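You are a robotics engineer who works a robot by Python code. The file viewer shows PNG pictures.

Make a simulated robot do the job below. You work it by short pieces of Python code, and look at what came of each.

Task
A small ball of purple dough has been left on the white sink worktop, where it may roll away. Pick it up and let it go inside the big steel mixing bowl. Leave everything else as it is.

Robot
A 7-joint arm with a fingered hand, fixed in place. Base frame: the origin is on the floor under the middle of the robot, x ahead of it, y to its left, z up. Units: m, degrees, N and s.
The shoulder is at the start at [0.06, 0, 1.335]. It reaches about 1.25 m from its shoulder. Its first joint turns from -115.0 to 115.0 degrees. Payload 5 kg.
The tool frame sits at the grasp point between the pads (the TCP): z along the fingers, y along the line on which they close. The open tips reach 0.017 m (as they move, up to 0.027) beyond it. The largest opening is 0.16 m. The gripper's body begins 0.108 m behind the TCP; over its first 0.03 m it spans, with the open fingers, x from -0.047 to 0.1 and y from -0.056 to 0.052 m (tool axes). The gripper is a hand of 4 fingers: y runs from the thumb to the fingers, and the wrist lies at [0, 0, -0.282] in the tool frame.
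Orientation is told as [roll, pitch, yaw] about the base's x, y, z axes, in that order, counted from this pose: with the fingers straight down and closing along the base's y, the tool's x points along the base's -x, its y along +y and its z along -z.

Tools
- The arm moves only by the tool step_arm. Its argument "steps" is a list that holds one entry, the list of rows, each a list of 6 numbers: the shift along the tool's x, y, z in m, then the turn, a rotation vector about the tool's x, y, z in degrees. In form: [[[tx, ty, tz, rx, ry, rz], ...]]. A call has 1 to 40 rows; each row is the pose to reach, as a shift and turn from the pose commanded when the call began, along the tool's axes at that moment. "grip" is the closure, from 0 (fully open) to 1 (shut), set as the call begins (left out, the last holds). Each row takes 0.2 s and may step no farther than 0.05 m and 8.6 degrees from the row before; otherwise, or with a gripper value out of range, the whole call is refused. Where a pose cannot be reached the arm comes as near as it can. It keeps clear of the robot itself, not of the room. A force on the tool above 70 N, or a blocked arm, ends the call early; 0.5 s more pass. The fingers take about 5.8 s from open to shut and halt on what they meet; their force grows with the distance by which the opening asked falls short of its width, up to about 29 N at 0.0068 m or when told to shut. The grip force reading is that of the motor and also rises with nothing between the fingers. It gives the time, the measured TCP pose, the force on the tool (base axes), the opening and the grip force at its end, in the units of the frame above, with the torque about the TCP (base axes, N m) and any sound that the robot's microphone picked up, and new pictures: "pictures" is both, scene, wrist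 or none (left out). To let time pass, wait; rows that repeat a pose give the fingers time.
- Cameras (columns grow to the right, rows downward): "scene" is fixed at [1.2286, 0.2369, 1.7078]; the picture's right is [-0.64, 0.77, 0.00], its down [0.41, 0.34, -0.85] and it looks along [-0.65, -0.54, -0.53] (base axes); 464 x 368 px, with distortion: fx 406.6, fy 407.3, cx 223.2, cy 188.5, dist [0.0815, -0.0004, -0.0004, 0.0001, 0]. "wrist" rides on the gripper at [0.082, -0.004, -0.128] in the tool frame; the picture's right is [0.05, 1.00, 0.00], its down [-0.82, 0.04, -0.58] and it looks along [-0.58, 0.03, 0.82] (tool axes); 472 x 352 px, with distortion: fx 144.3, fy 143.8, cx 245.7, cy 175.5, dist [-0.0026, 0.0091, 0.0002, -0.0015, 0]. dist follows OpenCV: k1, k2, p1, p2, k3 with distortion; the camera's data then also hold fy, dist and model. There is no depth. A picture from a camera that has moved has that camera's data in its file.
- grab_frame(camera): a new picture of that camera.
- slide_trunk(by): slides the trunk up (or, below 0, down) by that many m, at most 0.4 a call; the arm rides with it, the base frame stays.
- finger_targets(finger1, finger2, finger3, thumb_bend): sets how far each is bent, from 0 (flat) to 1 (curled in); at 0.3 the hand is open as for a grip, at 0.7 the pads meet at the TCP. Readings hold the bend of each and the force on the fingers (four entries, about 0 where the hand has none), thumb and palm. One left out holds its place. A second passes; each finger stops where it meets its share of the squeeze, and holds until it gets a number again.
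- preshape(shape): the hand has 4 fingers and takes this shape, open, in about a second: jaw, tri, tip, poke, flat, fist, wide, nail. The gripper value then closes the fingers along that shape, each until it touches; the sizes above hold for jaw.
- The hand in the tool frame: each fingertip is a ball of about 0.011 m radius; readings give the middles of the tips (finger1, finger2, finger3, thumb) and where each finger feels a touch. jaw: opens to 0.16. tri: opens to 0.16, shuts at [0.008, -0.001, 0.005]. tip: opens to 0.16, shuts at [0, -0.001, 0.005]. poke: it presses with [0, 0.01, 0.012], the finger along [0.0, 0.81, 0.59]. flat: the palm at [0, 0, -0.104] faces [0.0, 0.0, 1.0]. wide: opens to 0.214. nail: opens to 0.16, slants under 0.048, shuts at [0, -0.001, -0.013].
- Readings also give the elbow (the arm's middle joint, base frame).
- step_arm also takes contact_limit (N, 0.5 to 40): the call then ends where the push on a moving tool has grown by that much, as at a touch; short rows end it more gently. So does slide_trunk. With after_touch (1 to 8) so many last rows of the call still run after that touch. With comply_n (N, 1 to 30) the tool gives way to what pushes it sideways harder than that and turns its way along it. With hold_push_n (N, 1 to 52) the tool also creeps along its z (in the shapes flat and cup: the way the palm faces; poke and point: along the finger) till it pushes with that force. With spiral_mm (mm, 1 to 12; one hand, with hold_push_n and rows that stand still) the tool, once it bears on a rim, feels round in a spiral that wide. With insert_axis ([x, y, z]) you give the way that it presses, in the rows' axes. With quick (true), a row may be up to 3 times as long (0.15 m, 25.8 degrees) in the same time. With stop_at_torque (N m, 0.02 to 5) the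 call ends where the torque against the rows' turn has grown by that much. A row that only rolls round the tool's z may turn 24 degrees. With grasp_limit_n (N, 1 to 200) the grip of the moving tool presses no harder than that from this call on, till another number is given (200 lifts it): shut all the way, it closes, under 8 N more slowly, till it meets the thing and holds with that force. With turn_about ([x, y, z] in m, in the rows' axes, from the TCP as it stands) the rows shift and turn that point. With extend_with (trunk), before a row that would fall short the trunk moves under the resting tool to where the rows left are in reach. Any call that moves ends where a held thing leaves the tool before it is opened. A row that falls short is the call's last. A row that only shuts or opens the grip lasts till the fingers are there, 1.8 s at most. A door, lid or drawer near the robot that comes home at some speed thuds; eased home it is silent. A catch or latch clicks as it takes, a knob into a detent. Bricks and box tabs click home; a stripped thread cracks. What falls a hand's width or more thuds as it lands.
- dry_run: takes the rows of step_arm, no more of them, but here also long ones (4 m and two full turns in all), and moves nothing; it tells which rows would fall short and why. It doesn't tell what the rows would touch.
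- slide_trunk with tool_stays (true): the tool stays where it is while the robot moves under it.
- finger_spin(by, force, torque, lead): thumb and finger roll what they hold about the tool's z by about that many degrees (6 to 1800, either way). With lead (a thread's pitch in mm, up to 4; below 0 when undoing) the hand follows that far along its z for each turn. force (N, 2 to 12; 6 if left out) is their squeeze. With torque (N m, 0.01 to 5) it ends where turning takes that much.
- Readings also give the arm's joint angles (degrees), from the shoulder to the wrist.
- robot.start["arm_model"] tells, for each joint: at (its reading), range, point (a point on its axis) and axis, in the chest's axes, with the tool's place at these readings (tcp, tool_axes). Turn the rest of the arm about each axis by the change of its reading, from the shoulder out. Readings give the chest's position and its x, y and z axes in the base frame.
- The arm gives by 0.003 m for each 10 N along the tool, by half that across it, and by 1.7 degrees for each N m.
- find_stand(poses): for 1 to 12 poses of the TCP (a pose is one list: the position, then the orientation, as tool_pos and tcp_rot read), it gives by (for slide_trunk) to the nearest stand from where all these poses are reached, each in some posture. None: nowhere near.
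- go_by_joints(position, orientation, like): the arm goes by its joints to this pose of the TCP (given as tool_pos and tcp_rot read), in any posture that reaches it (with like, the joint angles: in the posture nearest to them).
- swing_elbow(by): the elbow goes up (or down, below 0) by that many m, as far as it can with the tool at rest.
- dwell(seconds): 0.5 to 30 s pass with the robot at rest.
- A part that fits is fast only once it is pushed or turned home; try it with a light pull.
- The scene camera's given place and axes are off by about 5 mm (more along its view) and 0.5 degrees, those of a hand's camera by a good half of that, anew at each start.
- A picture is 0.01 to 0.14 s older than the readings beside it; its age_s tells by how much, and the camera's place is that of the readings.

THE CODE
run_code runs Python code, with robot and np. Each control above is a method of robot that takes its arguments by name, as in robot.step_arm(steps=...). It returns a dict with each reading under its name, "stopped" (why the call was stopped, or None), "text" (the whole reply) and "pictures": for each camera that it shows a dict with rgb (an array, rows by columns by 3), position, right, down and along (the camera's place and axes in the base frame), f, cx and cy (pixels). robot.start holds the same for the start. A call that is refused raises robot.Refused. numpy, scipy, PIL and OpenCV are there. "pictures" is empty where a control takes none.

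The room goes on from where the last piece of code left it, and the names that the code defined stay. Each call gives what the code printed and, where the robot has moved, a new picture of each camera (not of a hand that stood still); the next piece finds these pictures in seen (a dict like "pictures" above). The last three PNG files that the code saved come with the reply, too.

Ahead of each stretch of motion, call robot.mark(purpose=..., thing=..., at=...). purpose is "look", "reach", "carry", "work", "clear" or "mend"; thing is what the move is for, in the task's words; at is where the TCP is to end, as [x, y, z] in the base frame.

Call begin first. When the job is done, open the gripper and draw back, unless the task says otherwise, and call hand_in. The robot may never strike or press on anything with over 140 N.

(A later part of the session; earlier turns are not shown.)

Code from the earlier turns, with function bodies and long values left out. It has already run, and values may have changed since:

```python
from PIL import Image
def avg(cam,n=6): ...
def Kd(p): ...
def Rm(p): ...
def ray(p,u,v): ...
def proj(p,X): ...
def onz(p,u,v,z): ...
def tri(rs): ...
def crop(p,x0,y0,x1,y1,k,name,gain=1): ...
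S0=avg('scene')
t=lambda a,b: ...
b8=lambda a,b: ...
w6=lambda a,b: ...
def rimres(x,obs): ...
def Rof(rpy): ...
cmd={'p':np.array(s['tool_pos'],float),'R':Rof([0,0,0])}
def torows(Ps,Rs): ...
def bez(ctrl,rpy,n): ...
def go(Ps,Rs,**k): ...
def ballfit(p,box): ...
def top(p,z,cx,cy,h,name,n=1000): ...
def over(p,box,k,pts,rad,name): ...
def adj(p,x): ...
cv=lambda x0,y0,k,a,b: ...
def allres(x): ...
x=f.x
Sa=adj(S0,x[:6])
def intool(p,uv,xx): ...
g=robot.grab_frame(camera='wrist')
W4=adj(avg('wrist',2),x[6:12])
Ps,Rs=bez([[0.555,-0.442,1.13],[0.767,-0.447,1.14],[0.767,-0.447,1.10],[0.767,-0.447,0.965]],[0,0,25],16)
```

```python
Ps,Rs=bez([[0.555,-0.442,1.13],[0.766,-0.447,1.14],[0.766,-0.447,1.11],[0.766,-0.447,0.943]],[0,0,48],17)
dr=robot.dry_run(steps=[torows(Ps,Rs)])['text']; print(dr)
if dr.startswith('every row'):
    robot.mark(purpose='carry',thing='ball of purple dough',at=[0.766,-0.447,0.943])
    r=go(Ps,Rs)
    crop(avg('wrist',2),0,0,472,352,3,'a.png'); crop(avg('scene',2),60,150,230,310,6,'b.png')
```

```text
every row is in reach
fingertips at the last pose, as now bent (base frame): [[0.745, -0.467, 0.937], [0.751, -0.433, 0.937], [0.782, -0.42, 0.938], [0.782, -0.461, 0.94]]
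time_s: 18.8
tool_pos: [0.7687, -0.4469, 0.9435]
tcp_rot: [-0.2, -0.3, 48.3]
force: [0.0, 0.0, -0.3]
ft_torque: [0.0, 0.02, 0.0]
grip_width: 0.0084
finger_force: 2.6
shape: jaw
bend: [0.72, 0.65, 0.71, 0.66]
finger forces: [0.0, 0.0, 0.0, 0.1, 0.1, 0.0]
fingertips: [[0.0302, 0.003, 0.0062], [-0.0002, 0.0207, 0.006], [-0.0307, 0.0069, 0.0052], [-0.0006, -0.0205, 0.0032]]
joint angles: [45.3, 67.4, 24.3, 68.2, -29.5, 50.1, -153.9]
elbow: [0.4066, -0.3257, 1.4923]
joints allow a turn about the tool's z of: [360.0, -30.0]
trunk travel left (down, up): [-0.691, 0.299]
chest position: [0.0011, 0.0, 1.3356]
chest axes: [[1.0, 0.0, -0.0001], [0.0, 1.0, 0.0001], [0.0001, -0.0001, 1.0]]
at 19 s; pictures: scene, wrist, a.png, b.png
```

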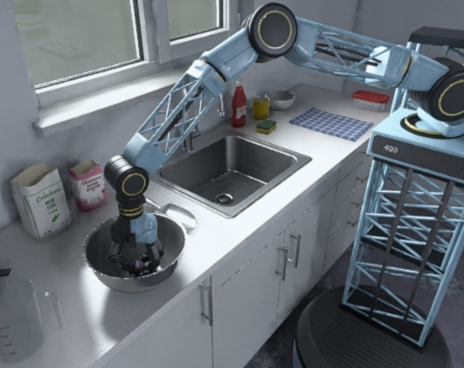

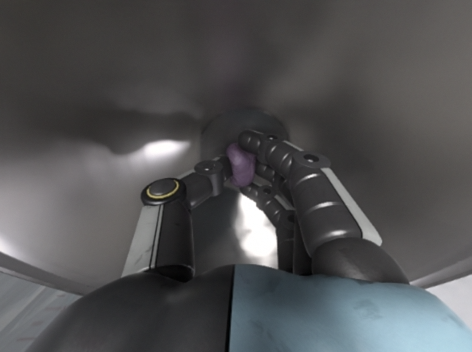

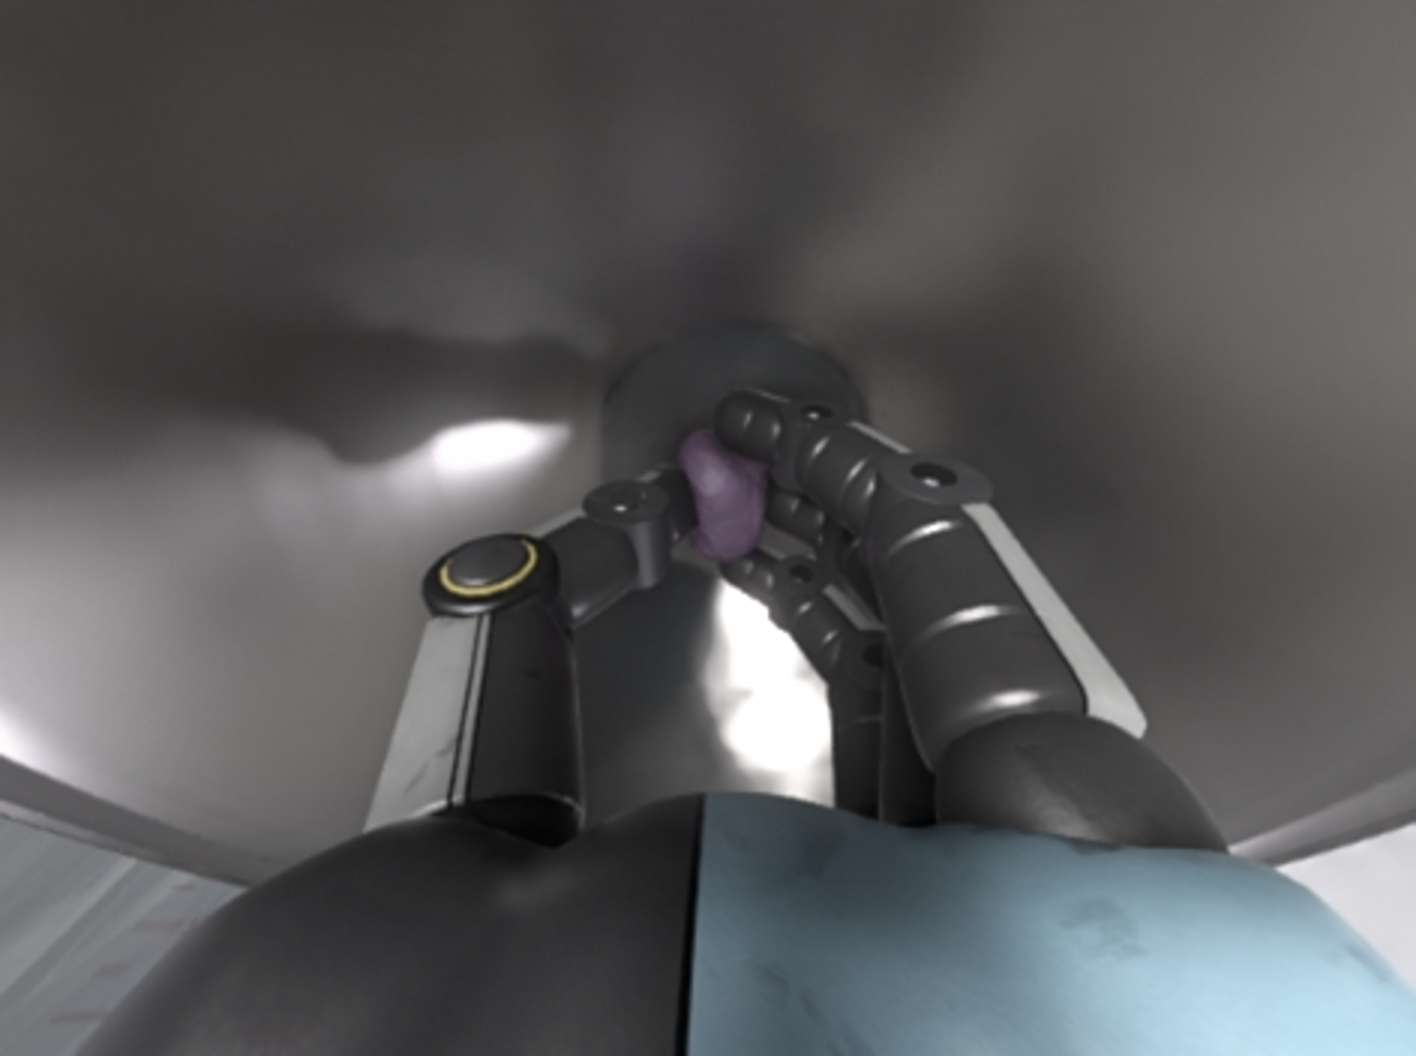

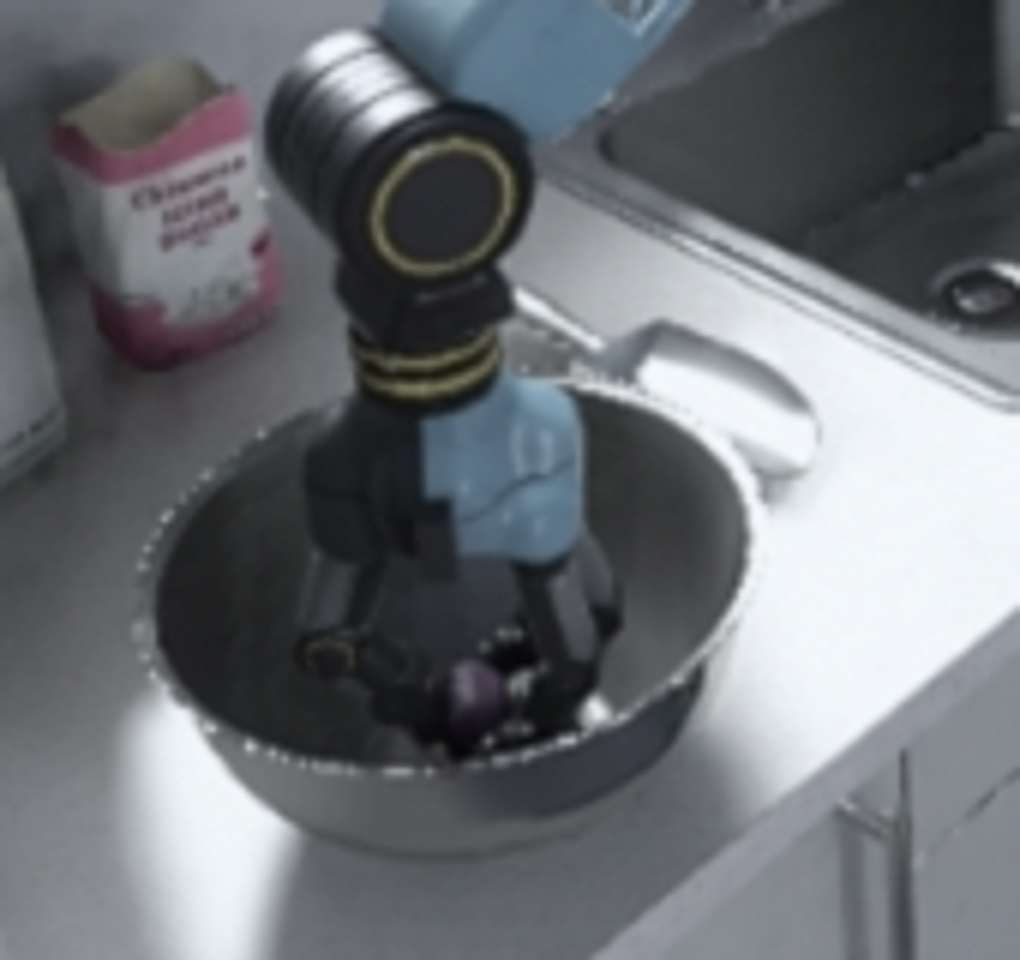

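```python
robot.mark(purpose='clear',thing='ball of purple dough',at=[0.766,-0.447,0.943])
r=go([cmd['p']],[cmd['R']],grip=0.67)
crop(avg('wrist',2),150,90,350,240,6,'a.png'); crop(avg('scene',2),60,150,230,310,6,'b.png')
```

```text
time_s: 20.0
tool_pos: [0.7687, -0.4471, 0.9433]
tcp_rot: [-0.2, -0.3, 48.3]
force: [-0.9, -0.2, -0.1]
mean force: [-0.12, -0.21, -0.23]
ft_torque: [0.01, -0.01, -0.01]
grip_width: 0.0513
finger_force: 0.1
shape: jaw
bend: [0.57, 0.57, 0.57, 0.58]
finger forces: [0.0, 0.0, 0.0, 0.0, 0.0, 0.0]
fingertips: [[0.0299, 0.0358, 0.0056], [-0.0006, 0.0371, 0.0066], [-0.03, 0.0374, 0.0071], [0.0003, -0.0385, 0.0036]]
joint angles: [45.3, 67.4, 24.3, 68.2, -29.5, 50.1, -153.9]
elbow: [0.4066, -0.3257, 1.4923]
joints allow a turn about the tool's z of: [360.0, -30.0]
trunk travel left (down, up): [-0.691, 0.299]
chest position: [0.0011, 0.0, 1.3356]
chest axes: [[1.0, 0.0, -0.0001], [0.0, 1.0, 0.0002], [0.0001, -0.0002, 1.0]]
at 20 s; pictures: scene, wrist, a.png, b.png
```

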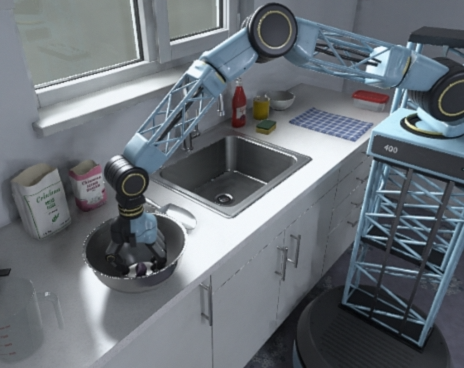

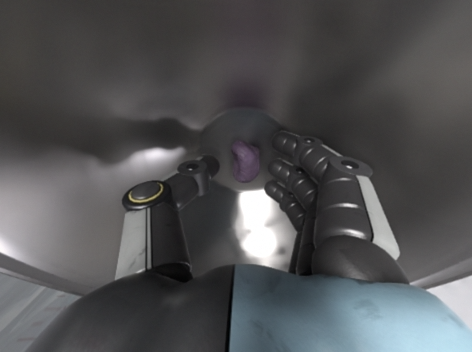

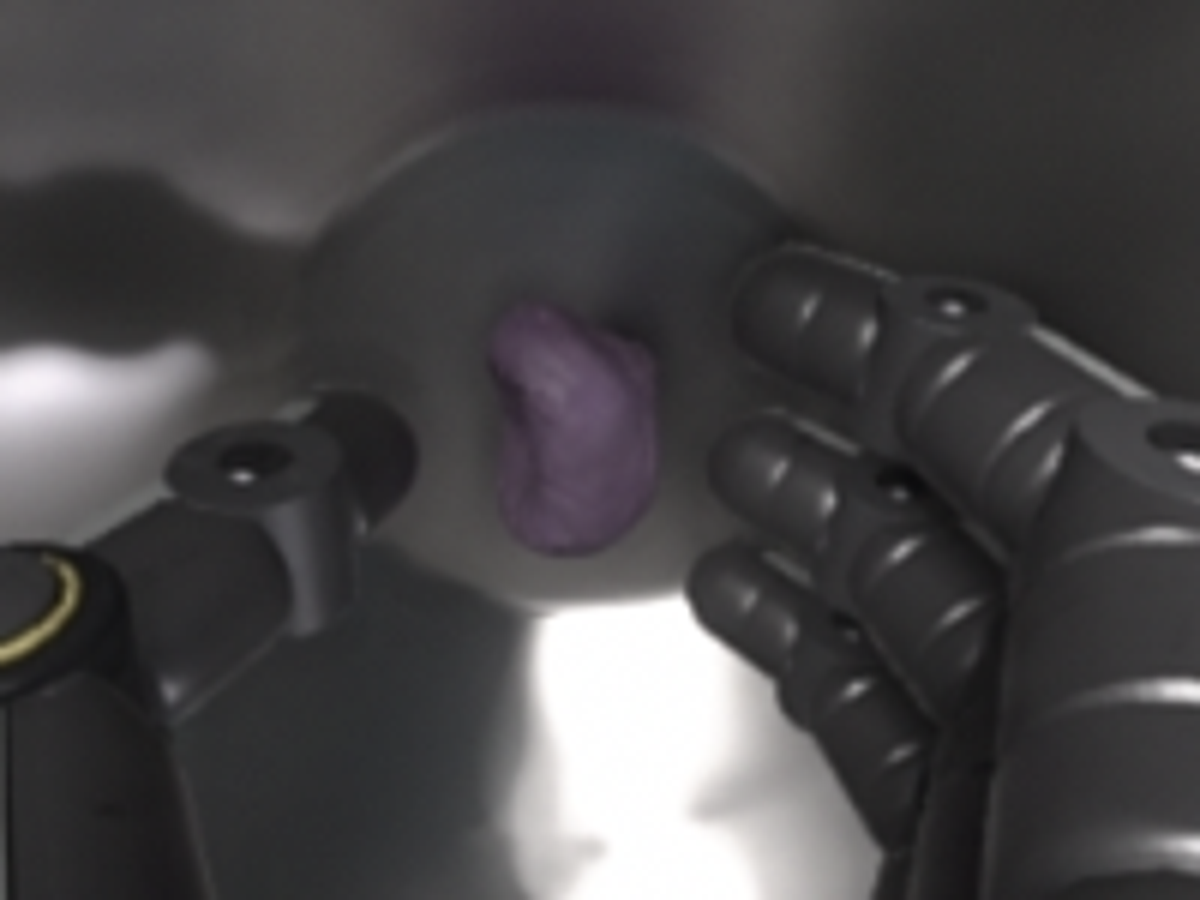

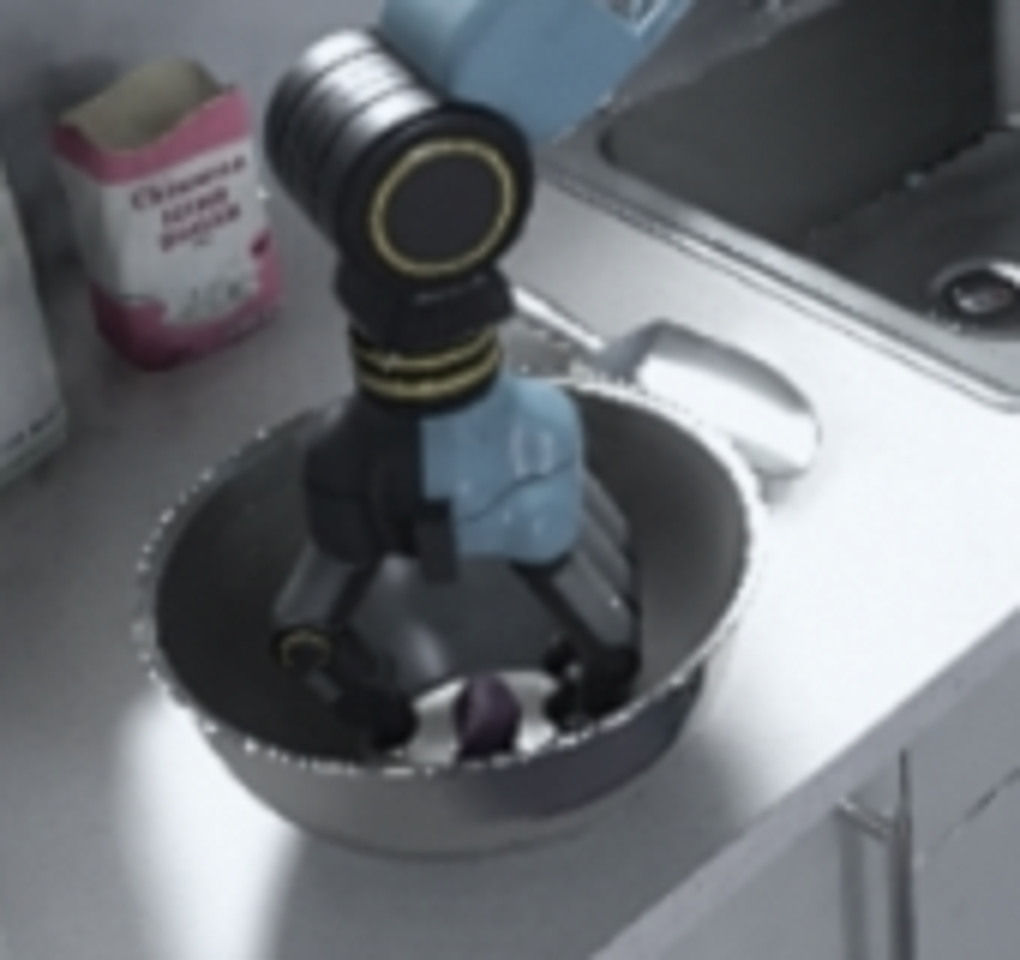

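```python
Ps,Rs=bez([[0.766,-0.447,1.13],[0.766,-0.447,1.17],[0.69,-0.35,1.22]],[0,0,48],12)
dr=robot.dry_run(steps=[torows(Ps,Rs)])['text']; print(dr)
if dr.startswith('every row'):
    robot.mark(purpose='clear',thing='big steel mixing bowl',at=[0.69,-0.35,1.22])
    r=go(Ps,Rs,grip=0.25)
    S5=avg('scene',4)
    Image.fromarray(np.hstack([S0['rgb'][60:368,0:330],S5['rgb'][60:368,0:330]])).resize((1650,770),Image.BICUBIC).save('a.png')
```

```text
every row is in reach
fingertips at the last pose, as now bent (base frame): [[0.643, -0.348, 1.214], [0.662, -0.325, 1.214], [0.682, -0.303, 1.213], [0.718, -0.375, 1.216]]
time_s: 22.7
tool_pos: [0.6903, -0.3499, 1.2213]
tcp_rot: [-0.4, -0.2, 48.3]
force: [0.5, -1.3, -0.3]
ft_torque: [0.01, -0.02, -0.01]
grip_width: 0.1203
finger_force: 0.0
shape: jaw
bend: [0.4, 0.4, 0.4, 0.4]
finger forces: [0.1, 0.0, 0.0, 0.1, 0.0, 0.0]
fingertips: [[0.03, 0.0698, 0.0075], [-0.0004, 0.0692, 0.0074], [-0.0305, 0.0702, 0.0073], [-0.0002, -0.072, 0.0043]]
joint angles: [50.6, 37.2, 31.5, 90.7, -21.9, 57.9, -151.0]
elbow: [0.2859, -0.2401, 1.711]
joints allow a turn about the tool's z of: [360.0, -50.0]
trunk travel left (down, up): [-0.691, 0.299]
chest position: [0.0011, -0.0001, 1.3356]
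chest axes: [[1.0, 0.0, -0.0001], [0.0, 1.0, 0.0002], [0.0001, -0.0002, 1.0]]
at 23 s; pictures: scene, wrist, a.png
```

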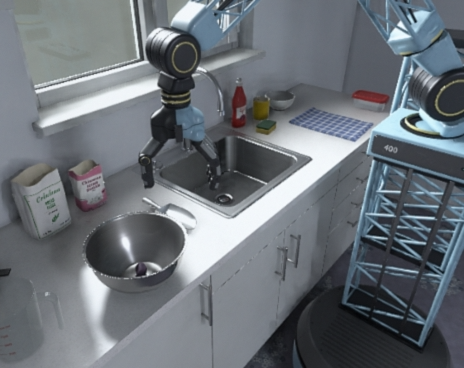

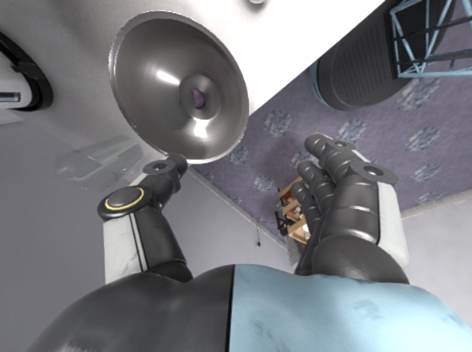

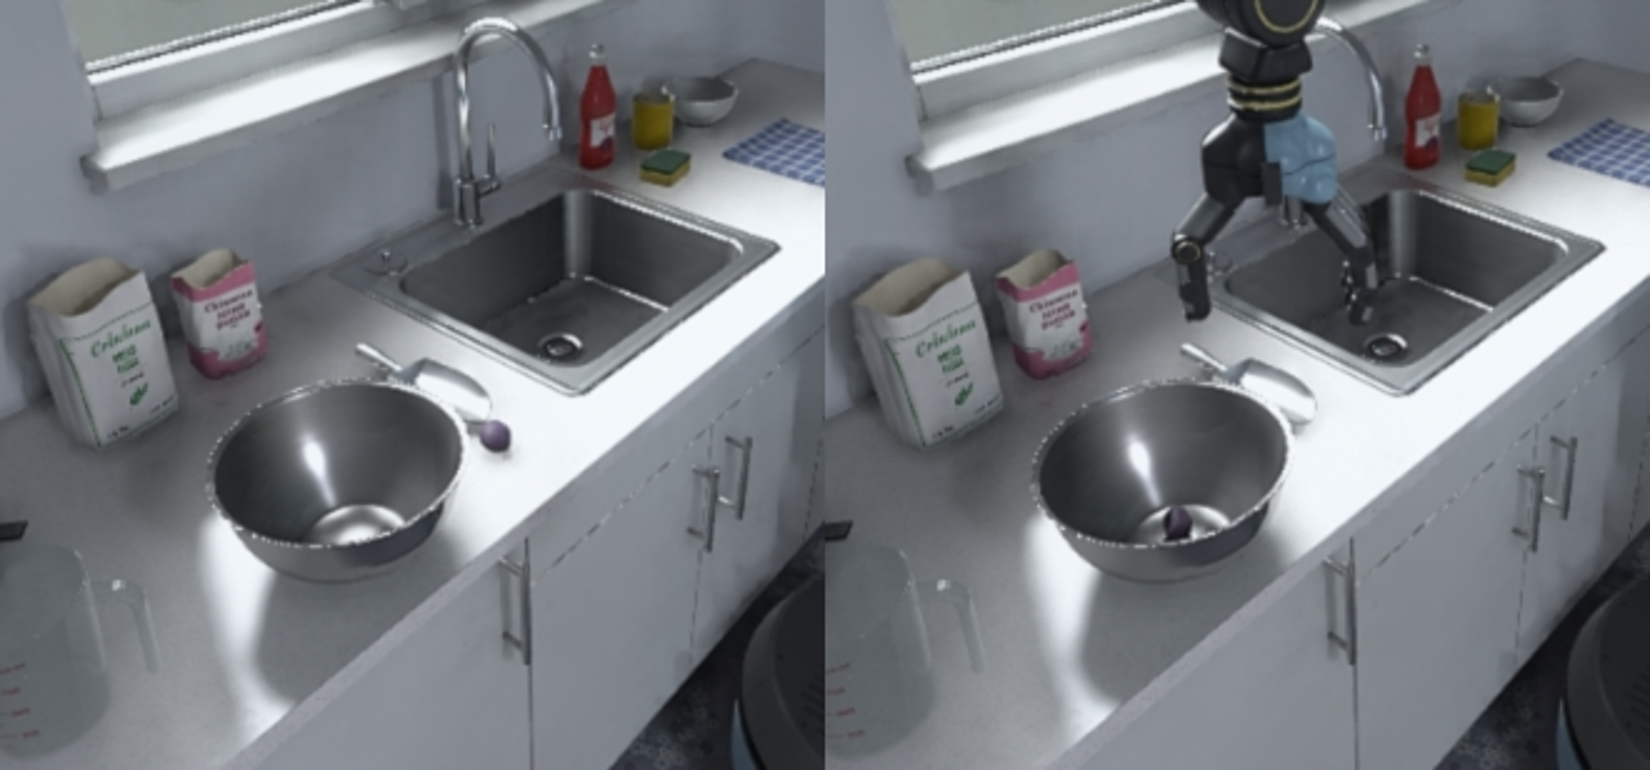

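Request:
hand_in()

```text
Handed in.
```

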